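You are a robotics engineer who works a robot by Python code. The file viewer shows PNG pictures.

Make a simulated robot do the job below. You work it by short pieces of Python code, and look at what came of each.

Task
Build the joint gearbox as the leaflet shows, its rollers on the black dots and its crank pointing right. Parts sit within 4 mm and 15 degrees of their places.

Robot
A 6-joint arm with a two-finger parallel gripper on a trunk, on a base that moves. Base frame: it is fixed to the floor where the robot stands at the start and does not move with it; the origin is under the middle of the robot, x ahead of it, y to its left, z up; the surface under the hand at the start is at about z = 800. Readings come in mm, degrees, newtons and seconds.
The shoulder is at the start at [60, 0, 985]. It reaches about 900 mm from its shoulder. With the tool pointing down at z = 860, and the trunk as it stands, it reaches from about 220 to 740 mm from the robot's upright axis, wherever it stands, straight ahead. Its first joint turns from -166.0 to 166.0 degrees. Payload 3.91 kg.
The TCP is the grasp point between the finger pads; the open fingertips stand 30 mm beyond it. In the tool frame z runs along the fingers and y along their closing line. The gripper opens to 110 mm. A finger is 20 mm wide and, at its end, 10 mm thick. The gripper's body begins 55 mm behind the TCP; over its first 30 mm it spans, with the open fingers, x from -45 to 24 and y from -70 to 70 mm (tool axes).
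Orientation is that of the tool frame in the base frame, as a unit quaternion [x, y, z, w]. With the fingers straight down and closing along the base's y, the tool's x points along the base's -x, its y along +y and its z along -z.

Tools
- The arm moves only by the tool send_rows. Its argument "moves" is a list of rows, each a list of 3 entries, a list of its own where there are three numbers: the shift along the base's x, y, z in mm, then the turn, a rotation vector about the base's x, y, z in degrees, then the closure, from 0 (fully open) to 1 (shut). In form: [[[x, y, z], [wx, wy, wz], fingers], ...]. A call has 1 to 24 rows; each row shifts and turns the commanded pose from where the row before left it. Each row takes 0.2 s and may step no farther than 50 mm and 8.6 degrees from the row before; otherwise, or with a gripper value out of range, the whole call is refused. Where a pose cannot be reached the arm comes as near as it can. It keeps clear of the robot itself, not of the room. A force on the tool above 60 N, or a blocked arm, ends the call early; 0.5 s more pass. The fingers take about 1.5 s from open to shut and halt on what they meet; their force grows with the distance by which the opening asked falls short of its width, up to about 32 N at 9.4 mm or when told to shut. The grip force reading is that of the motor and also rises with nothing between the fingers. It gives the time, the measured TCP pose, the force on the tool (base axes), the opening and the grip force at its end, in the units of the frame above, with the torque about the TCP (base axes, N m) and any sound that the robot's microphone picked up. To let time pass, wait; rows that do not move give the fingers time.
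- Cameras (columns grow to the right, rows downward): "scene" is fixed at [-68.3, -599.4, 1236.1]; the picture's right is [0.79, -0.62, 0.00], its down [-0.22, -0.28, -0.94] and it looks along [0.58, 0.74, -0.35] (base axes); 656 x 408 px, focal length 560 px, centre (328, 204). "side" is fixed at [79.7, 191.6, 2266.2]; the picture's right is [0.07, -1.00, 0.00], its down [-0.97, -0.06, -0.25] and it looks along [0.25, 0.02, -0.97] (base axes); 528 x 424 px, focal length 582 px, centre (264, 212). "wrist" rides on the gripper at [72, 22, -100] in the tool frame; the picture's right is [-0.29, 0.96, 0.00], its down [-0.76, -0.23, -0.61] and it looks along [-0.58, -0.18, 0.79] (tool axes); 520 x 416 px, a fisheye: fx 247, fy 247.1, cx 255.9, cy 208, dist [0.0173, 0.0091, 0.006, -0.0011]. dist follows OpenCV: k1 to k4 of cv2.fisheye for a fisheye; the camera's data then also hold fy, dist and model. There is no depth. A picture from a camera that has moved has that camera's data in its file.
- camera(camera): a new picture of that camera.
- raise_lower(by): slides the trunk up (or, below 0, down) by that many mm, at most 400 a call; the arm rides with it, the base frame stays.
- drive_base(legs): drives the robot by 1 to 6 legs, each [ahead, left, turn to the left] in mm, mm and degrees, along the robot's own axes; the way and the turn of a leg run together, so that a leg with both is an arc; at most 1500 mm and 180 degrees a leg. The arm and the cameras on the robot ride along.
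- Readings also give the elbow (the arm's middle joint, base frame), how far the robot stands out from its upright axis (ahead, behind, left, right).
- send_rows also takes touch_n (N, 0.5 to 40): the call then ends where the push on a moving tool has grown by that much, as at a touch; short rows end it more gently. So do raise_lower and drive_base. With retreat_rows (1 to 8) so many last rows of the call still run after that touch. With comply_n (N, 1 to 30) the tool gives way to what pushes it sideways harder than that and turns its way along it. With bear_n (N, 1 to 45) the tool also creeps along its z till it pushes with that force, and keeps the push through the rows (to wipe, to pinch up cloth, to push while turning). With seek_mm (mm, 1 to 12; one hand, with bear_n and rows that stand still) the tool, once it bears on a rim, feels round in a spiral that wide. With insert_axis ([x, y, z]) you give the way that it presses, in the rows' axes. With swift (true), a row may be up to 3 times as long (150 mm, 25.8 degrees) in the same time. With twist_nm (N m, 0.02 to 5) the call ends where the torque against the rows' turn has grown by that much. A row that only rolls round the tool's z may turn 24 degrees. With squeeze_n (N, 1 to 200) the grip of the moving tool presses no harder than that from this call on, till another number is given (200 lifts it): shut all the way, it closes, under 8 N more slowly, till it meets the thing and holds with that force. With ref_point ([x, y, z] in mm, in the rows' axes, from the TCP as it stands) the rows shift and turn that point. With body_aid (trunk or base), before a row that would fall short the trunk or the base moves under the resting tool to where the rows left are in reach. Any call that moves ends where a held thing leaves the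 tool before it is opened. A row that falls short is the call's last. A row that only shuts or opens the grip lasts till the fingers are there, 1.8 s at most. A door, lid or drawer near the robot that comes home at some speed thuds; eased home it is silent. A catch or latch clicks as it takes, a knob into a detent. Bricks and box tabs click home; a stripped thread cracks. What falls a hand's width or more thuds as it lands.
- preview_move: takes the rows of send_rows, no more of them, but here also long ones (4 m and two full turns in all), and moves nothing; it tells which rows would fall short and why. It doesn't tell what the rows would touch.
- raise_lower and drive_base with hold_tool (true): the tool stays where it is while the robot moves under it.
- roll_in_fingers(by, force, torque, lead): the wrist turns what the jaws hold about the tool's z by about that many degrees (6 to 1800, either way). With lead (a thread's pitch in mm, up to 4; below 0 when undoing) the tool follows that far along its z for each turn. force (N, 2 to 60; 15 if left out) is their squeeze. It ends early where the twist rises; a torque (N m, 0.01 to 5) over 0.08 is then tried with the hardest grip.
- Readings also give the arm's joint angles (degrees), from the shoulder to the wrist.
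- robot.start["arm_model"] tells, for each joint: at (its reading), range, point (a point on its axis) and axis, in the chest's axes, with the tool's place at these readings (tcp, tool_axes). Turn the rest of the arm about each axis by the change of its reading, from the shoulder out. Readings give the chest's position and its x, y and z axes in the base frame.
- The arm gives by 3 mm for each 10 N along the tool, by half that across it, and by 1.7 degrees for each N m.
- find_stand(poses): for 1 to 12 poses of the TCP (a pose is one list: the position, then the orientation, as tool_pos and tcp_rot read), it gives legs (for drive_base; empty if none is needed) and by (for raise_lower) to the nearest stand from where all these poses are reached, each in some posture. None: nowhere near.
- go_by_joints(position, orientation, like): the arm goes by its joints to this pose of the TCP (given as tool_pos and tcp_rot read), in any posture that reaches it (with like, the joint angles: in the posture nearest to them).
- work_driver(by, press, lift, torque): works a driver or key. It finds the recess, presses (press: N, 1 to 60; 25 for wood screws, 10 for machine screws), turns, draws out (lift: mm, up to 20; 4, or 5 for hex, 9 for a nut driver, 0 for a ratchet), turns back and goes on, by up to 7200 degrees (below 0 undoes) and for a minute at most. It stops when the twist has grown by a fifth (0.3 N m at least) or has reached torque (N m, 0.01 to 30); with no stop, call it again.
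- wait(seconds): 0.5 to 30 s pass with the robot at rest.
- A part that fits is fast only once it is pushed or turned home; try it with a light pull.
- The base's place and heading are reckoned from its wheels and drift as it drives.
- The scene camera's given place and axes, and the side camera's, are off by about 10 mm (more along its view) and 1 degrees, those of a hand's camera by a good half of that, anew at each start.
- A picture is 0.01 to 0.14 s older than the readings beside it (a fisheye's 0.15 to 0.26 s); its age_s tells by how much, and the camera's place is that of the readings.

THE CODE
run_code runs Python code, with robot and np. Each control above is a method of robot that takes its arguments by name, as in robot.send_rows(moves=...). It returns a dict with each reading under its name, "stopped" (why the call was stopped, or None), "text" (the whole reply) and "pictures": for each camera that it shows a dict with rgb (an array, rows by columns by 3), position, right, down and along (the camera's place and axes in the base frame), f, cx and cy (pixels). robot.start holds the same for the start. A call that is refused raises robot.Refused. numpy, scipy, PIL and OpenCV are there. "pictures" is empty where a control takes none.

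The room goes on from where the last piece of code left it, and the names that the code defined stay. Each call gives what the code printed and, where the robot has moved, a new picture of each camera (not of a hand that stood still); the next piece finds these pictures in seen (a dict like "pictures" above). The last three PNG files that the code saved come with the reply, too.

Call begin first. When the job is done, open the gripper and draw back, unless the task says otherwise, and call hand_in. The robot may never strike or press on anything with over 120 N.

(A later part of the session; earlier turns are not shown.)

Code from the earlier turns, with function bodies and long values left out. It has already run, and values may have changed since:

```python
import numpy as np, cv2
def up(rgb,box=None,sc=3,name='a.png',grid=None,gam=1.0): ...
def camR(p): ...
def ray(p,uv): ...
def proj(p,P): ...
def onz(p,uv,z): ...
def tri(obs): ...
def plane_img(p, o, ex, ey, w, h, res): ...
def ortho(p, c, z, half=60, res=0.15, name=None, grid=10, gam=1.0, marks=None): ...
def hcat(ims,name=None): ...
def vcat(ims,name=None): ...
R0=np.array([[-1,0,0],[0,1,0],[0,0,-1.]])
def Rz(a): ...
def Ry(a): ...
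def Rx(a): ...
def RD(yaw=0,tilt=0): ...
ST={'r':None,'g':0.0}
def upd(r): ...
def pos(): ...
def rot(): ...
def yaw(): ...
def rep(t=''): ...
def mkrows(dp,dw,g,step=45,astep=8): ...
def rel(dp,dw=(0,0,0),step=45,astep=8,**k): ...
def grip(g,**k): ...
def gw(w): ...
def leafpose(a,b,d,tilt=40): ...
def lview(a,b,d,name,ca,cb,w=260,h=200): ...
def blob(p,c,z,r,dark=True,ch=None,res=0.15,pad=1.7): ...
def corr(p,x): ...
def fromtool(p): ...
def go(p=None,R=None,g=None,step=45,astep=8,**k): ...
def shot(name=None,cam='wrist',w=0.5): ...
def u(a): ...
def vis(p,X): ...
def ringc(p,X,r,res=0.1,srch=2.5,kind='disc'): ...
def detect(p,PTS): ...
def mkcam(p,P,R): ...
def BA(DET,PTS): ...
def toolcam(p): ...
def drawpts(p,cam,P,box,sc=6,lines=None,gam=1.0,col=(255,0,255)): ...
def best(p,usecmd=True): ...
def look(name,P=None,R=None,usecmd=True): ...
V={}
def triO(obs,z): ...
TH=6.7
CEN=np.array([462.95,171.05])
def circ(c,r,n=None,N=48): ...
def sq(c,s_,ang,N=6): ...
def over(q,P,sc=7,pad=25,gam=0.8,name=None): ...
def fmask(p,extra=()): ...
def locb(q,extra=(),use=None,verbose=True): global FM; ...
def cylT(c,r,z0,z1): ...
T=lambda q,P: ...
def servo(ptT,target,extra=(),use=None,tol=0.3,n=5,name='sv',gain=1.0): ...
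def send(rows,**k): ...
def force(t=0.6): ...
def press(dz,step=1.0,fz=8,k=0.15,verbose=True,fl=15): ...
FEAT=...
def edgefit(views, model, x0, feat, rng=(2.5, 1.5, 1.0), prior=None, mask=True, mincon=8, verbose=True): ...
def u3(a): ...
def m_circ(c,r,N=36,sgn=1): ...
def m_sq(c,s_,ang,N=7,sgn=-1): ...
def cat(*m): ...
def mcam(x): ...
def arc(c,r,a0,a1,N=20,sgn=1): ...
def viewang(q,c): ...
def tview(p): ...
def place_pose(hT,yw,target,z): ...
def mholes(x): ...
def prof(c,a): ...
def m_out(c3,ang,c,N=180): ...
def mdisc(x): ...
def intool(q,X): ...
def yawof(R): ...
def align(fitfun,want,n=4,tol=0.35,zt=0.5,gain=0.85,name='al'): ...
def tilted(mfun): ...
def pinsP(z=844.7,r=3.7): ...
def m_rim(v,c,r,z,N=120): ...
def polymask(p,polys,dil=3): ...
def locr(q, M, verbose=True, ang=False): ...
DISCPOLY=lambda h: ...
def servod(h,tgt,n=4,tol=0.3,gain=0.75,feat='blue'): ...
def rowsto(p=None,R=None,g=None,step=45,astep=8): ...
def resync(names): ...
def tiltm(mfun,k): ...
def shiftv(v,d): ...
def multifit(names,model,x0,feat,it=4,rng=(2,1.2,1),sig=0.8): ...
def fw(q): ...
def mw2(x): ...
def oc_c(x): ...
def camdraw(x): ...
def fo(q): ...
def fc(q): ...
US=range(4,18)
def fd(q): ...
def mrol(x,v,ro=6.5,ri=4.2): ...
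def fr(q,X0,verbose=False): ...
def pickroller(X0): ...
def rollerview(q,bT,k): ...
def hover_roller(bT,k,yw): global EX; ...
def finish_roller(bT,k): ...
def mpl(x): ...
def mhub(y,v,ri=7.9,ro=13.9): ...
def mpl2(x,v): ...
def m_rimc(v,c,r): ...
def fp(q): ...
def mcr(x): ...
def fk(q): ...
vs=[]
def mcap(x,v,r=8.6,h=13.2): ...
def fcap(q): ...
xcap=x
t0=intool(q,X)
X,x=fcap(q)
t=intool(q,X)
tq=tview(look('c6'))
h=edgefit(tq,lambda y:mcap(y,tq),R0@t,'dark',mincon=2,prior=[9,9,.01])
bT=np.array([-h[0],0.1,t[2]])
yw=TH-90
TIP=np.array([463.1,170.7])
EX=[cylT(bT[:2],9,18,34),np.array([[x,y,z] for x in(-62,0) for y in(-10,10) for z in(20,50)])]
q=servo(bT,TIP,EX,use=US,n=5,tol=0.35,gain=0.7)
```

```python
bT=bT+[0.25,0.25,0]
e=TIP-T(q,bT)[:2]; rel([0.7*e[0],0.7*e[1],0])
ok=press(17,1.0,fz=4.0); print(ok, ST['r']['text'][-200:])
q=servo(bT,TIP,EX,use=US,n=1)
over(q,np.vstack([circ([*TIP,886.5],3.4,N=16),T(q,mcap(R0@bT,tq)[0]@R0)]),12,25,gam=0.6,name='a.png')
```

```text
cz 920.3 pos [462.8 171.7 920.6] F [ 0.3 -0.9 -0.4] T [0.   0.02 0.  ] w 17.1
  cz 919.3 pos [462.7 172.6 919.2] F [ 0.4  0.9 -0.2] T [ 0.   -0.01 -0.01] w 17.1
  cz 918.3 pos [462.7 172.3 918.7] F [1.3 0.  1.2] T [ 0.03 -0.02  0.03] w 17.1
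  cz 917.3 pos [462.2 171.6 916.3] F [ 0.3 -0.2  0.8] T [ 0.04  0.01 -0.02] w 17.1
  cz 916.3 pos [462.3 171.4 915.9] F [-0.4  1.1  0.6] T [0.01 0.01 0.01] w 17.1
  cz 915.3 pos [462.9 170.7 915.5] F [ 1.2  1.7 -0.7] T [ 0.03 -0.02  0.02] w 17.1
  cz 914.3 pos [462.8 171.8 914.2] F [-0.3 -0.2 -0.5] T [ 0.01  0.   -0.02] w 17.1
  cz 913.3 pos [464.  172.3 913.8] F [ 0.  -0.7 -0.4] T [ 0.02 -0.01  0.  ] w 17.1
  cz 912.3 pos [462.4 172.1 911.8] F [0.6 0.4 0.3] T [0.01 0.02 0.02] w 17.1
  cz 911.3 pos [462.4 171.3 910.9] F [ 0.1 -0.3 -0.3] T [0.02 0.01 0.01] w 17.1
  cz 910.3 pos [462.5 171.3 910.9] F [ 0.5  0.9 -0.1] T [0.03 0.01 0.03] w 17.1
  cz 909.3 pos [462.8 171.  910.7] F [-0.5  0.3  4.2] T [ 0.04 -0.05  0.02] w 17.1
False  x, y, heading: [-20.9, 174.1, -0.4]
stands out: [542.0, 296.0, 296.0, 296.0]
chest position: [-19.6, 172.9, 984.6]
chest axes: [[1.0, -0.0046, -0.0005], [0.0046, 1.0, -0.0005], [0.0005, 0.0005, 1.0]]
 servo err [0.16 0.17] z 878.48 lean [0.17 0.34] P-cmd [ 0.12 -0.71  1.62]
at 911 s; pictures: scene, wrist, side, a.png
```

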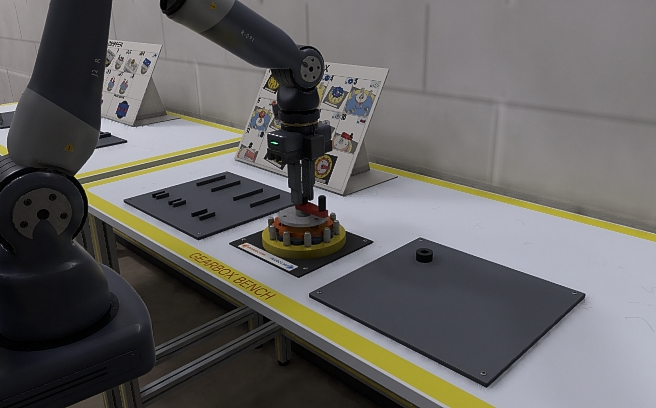

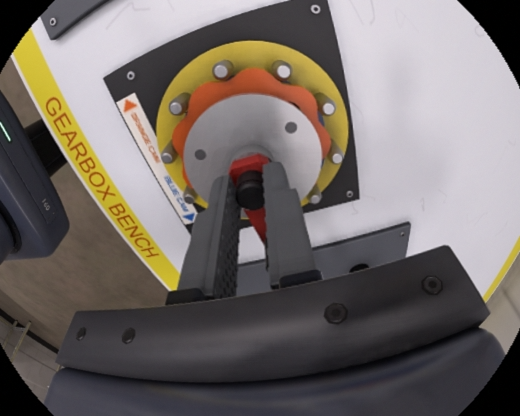

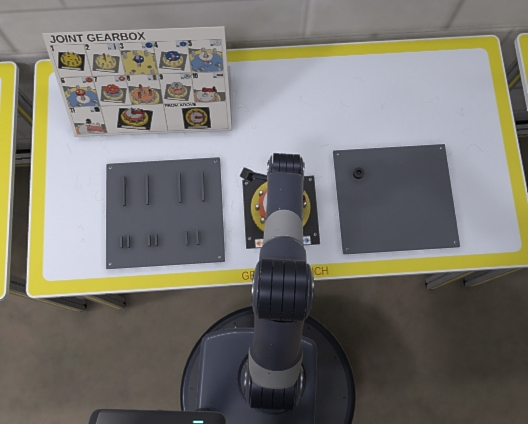

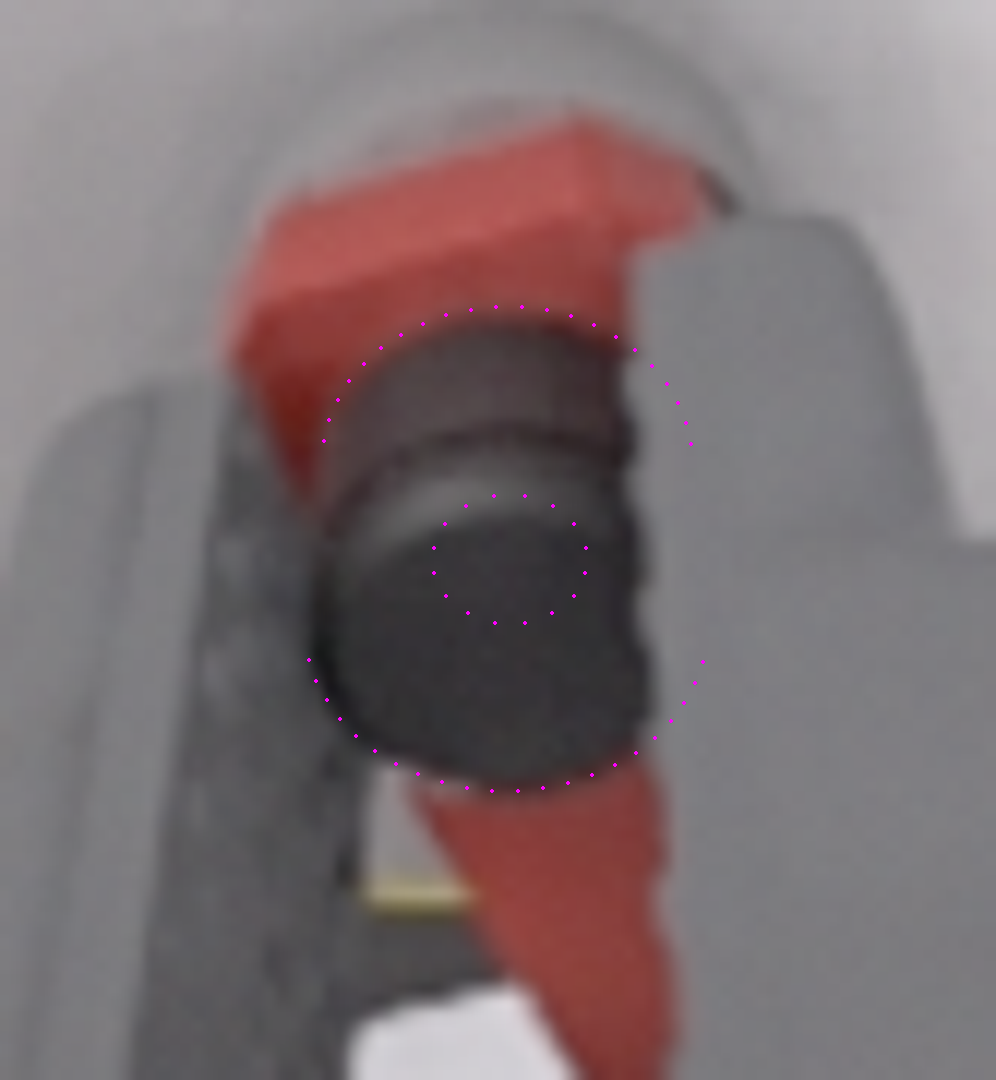

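```python
for i in range(6):
    ok=press(1,1.0,fz=14); q=servo(bT,TIP,EX,use=US,n=1); print(ST['r']['contact_force'],[l for l in ST['r']['text'].split('\n') if ':' not in l or 'sound' in l])
    if not ok: break
over(q,np.vstack([T(q,mcap(R0@bT,tq)[0]@R0)]),12,25,gam=0.6,name='a.png')
sc=robot.camera(camera='scene')['pictures']['scene']; up(sc['rgb'],(275,180,335,230),16,'b.png',gam=0.6)
```

```text
cz 908.3 pos [462.8 171.  910.7] F [-0.2  0.9  3.7] T [ 0.   -0.01  0.02] w 17.1
 servo err [0.17 0.2 ] z 878.4 lean [0.17 0.34] P-cmd [ 0.11 -0.74  2.55]
[0.7, 0.3, 3.8] []
  cz 907.3 pos [463.4 172.6 910.3] F [-0.7  0.2  7.9] T [-0.05  0.07  0.03] w 17.1
 servo err [-0.01 -0.93] z 878.48 lean [0.09 0.27] P-cmd [0.34 0.43 3.62]
[-0.8, 0.1, 8.4] []
  cz 906.3 pos [463.4 172.5 910.3] F [-1.3  0.2  9.8] T [ 0.    0.04 -0.03] w 17.1
 servo err [-0.04 -0.89] z 878.44 lean [0.13 0.33] P-cmd [0.34 0.35 4.59]
[-0.8, 1.4, 10.1] []
  cz 905.3 pos [463.4 172.5 910.3] F [-2.2  0.8 12.9] T [ 0.03  0.11 -0.06] w 17.1
 servo err [-0.04 -0.83] z 878.45 lean [0.15 0.34] P-cmd [0.33 0.29 5.59]
[-2.1, 0.3, 13.4] []
  cz 904.3 pos [463.4 172.4 910.3] F [-1.9  1.1 16.2] T [-0.01  0.11 -0.02] w 17.1
 servo err [-0.06 -0.82] z 878.36 lean [0.17 0.34] P-cmd [0.33 0.28 6.5 ]
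[-1.5, 0.8, 14.7] []
at 918 s; pictures: scene, wrist, side, a.png, b.png
```

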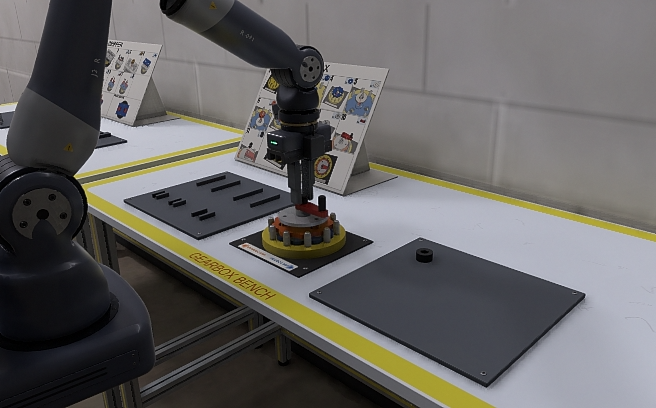

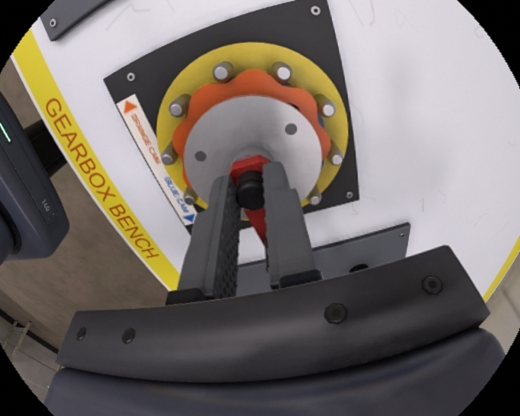

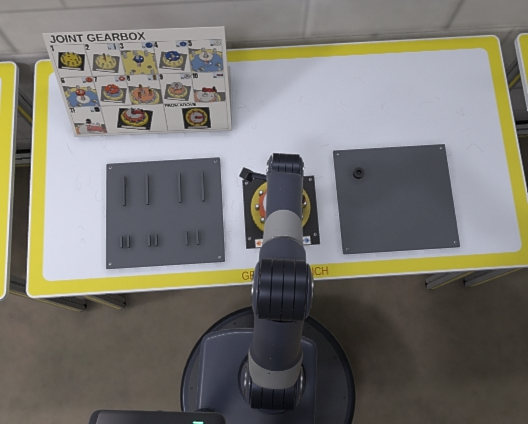

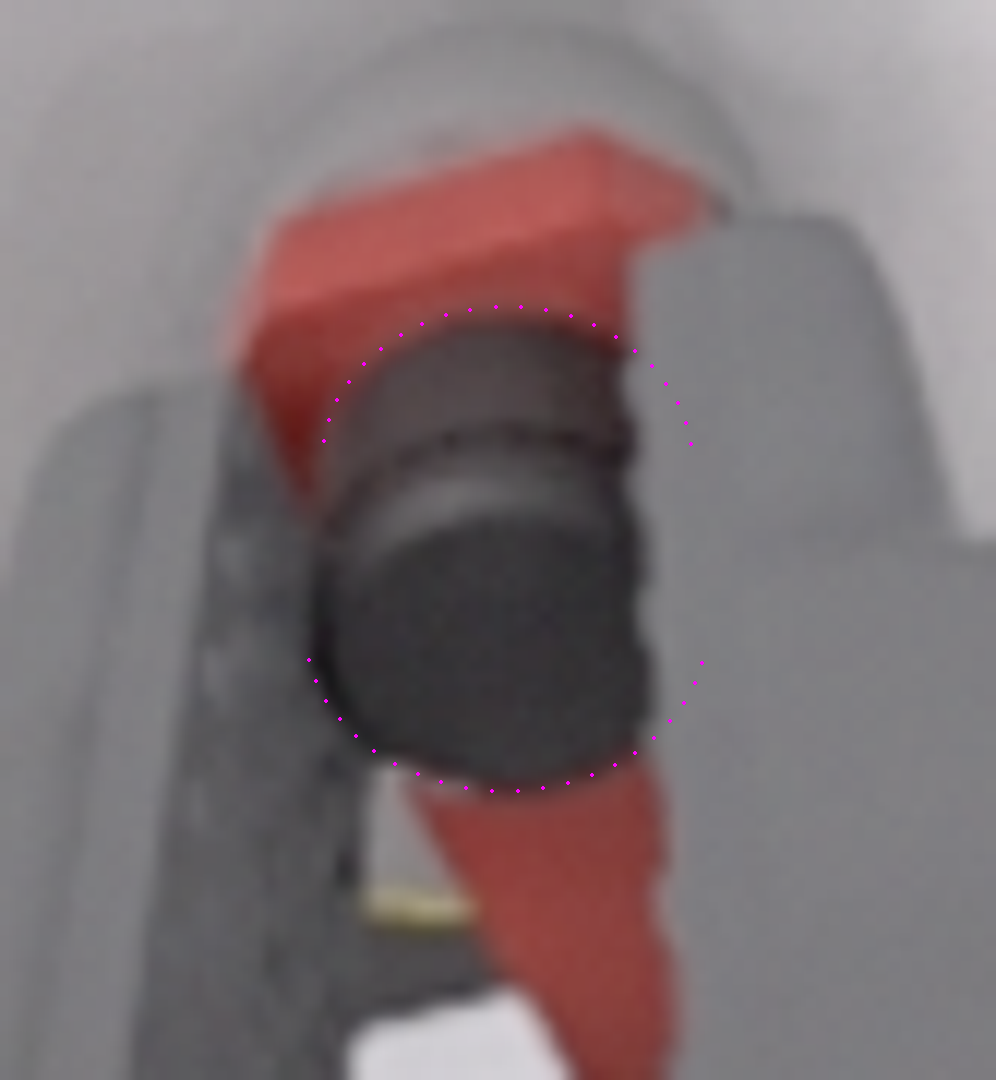

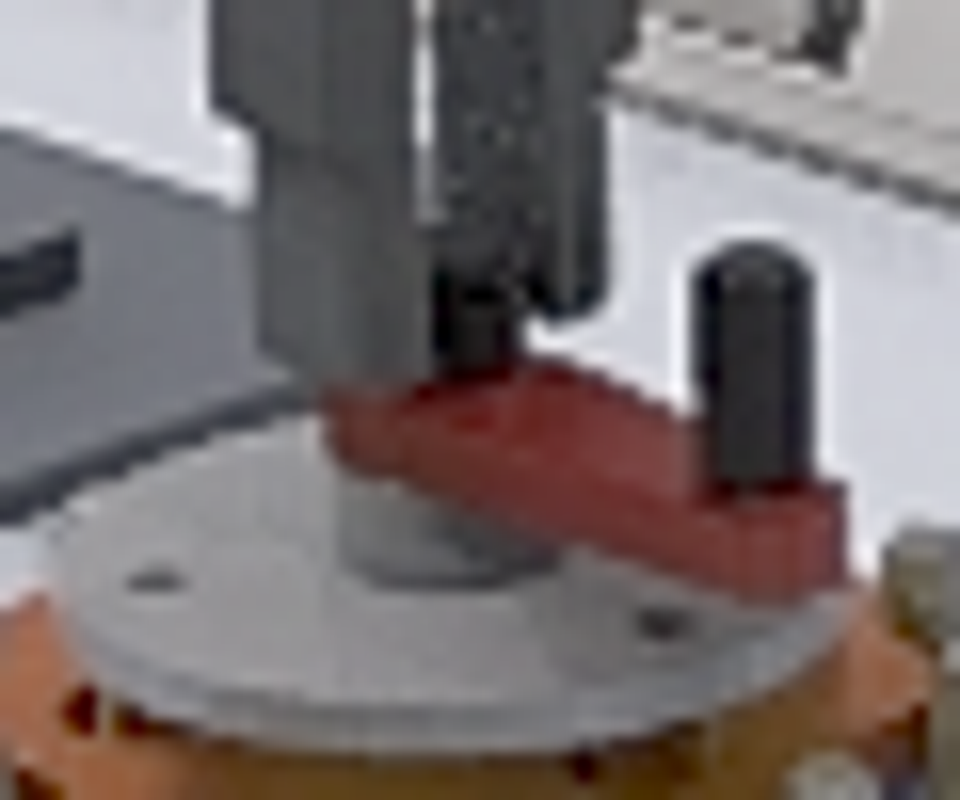

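```python
rel([0,-0.3,5.6],step=2); print(force())
grip(gw(32)); rel([0,0,15],step=5,touch_n=5); rel([0,0,35],step=20); grip(0)
q=locb(look('z0',[CEN[0]+60,CEN[1]-15,965],RD(TH)),use=US,verbose=True); V['z0']=q
x=edgefit(q,tilted(lambda y:mpl2(y,q)),[*CEN,855.4,TH,0,0],'lum',mincon=5); print('plate',x[:2]-CEN)
im1=ortho(q,CEN,855,95,0.22,grid=0)
go([430,171,965],RD(TH,20))
q=locb(look('z1',[392,163,905],RD(TH,25)),use=US,verbose=False); V['z1']=q; rep()
P=np.vstack([circ([*TIP,878.4],8.6,N=24),circ([*TIP,891.5],8.6,N=24),circ([*CEN,855.4],44.5)])
im2=up(q['rgb'],(140,120,380,275),5,None,gam=0.7).rotate(180)
im1.save('a.png'); im2.save('b.png')
```

```text
(array([1.7, 1.8, 1.4]), array([ 0.13, -0.07,  0.  ]))
locb dP [-0.66 -0.1   0.02] P [523.87 156.18 964.43] P-cmd [ 0.92  0.13 -0.57] lean [-0.1  -0.12] {4: 4.0, 5: 0.1, 6: 0.1, 7: 0.1, 8: 0.2, 9: 0.1, 13: 0.3, 14: 0.4, 15: 0.2, 17: 0.1}
  fit [463.22 170.41 855.93   6.43  -0.33  -0.03] n 92 of 120 med px 0.06
plate [ 0.27 -0.64]
 t 928.9 pos [395.1 160.1 906.3] yaw 6.3 lean [23.72  2.66] F [0.1, -0.1, 0.6] T [-0.03, 0.01, 0.02] w 109.3 ff 0.1 stop None []
at 929 s; pictures: scene, wrist, side, a.png, b.png
```

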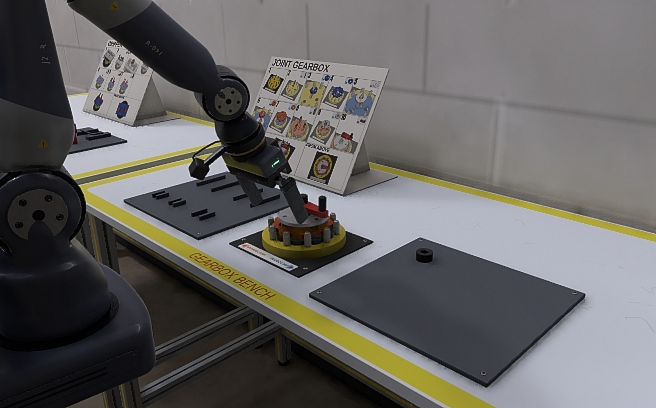

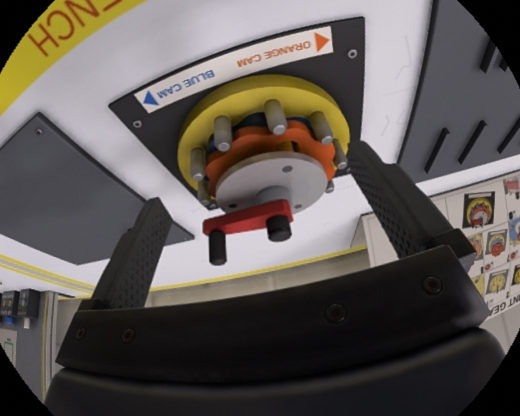

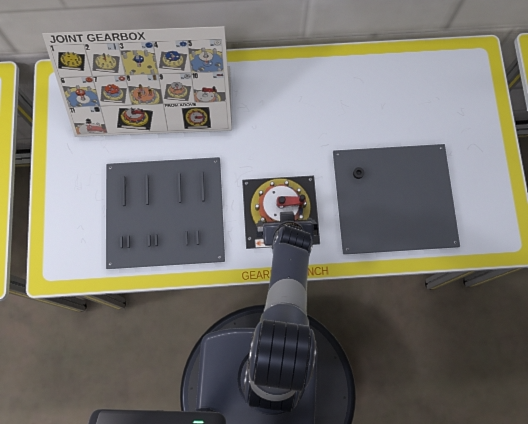

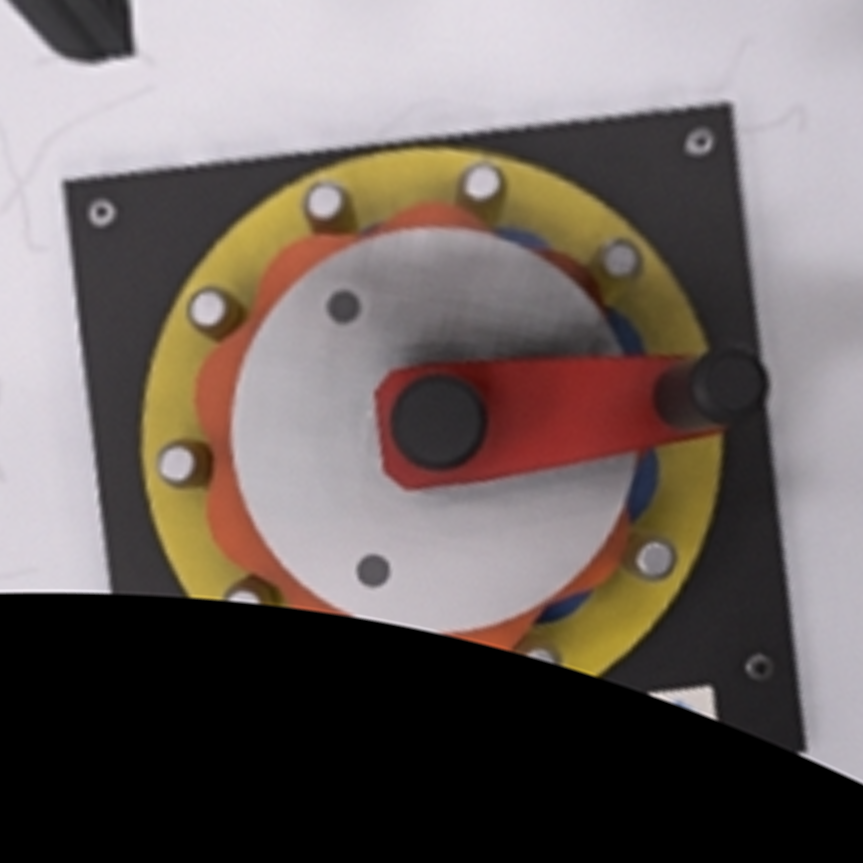

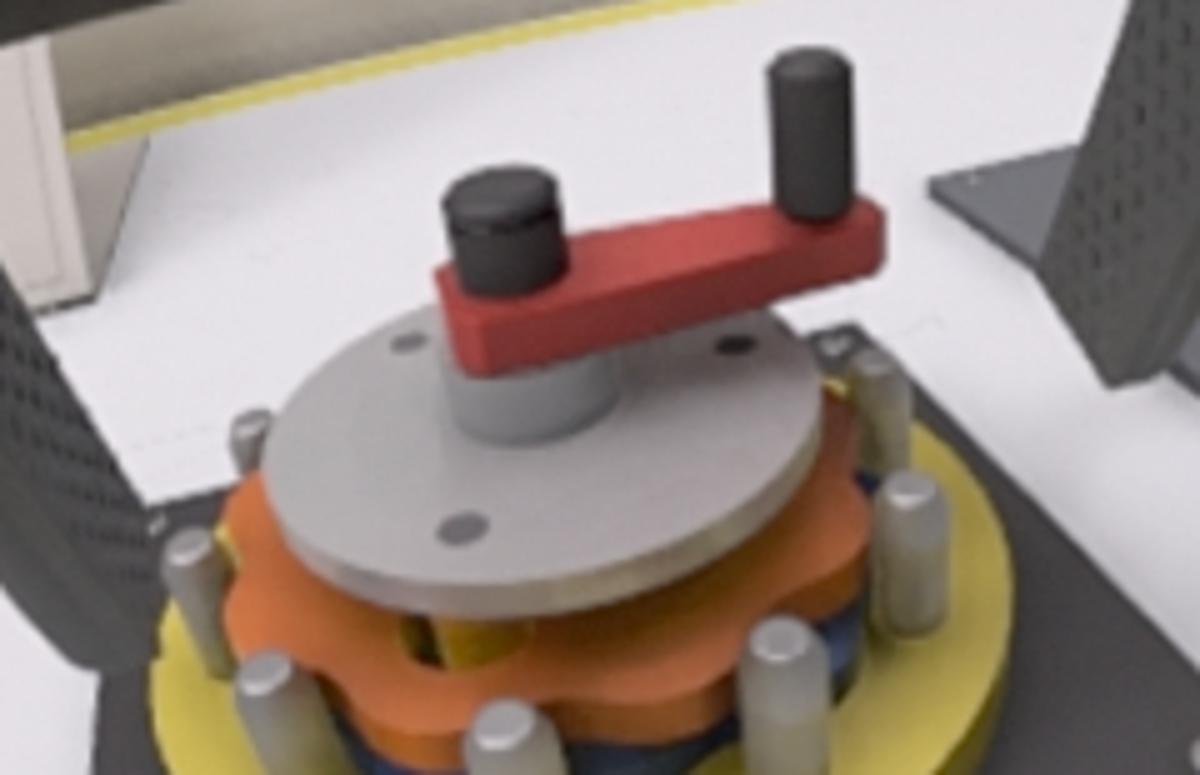

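```python
go([370,163,980],RD(TH,15),step=20); go([340,330,1080],RD(0)); upd(robot.wait(seconds=2)); rep()
sc=robot.camera(camera='scene')['pictures']['scene']; sd=robot.camera(camera='side')['pictures']['side']
hcat([up(sc['rgb'],(225,180,380,285),6,None,gam=0.75),up(sd['rgb'],(230,160,335,265),6,None)],'a.png')
```

```text
t 933.8 pos [ 340.4  328.8 1080.9] yaw -0.3 lean [ 0.11 -0.  ] F [-0.5, 0.3, 0.7] T [0.03, 0.02, 0.0] w 109.3 ff 0.0 stop None []
at 934 s; pictures: scene, wrist, side, a.png
```

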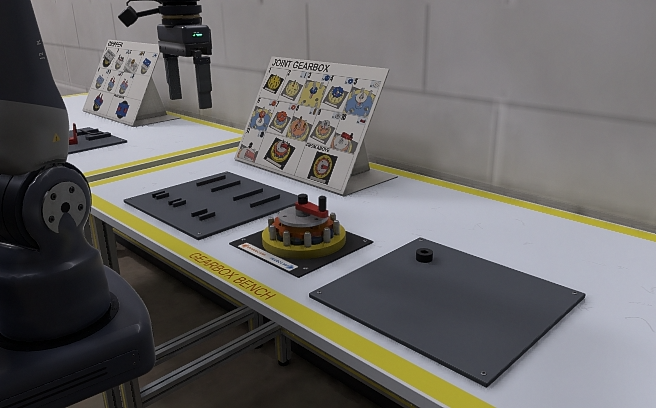

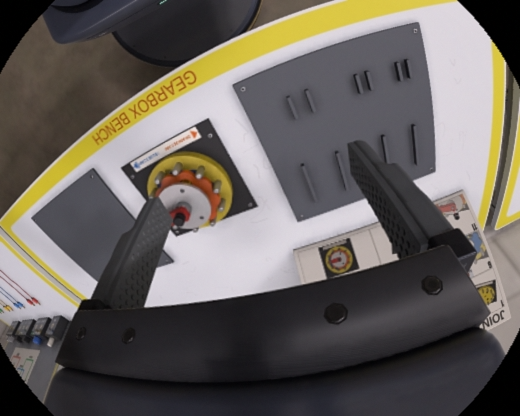

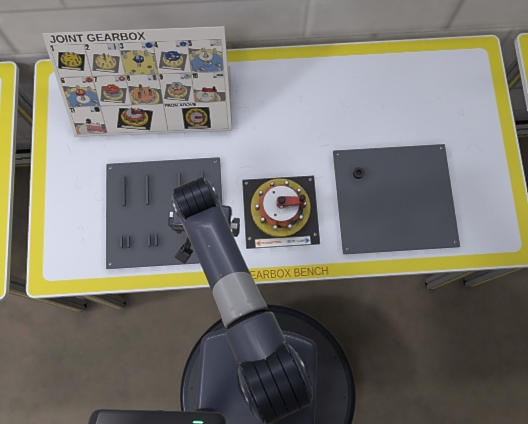

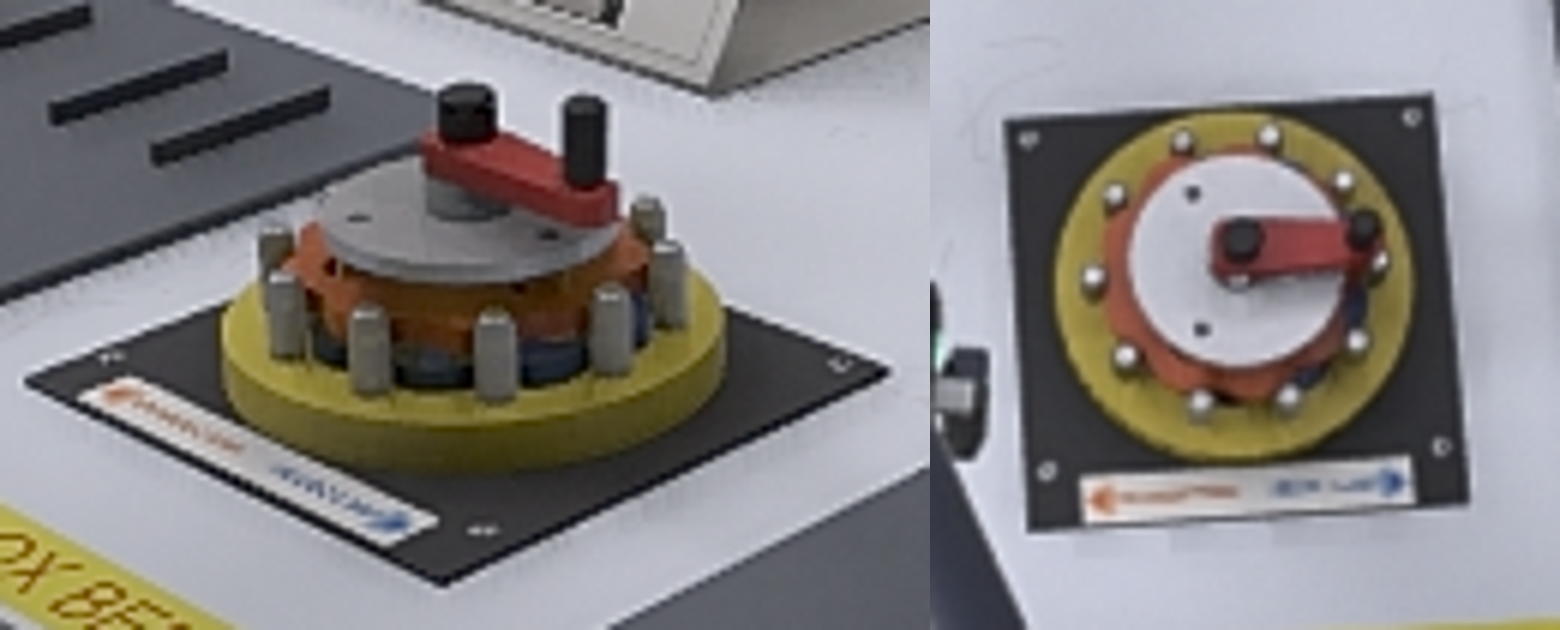

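Request:
hand_in()

```text
Handed in.
```

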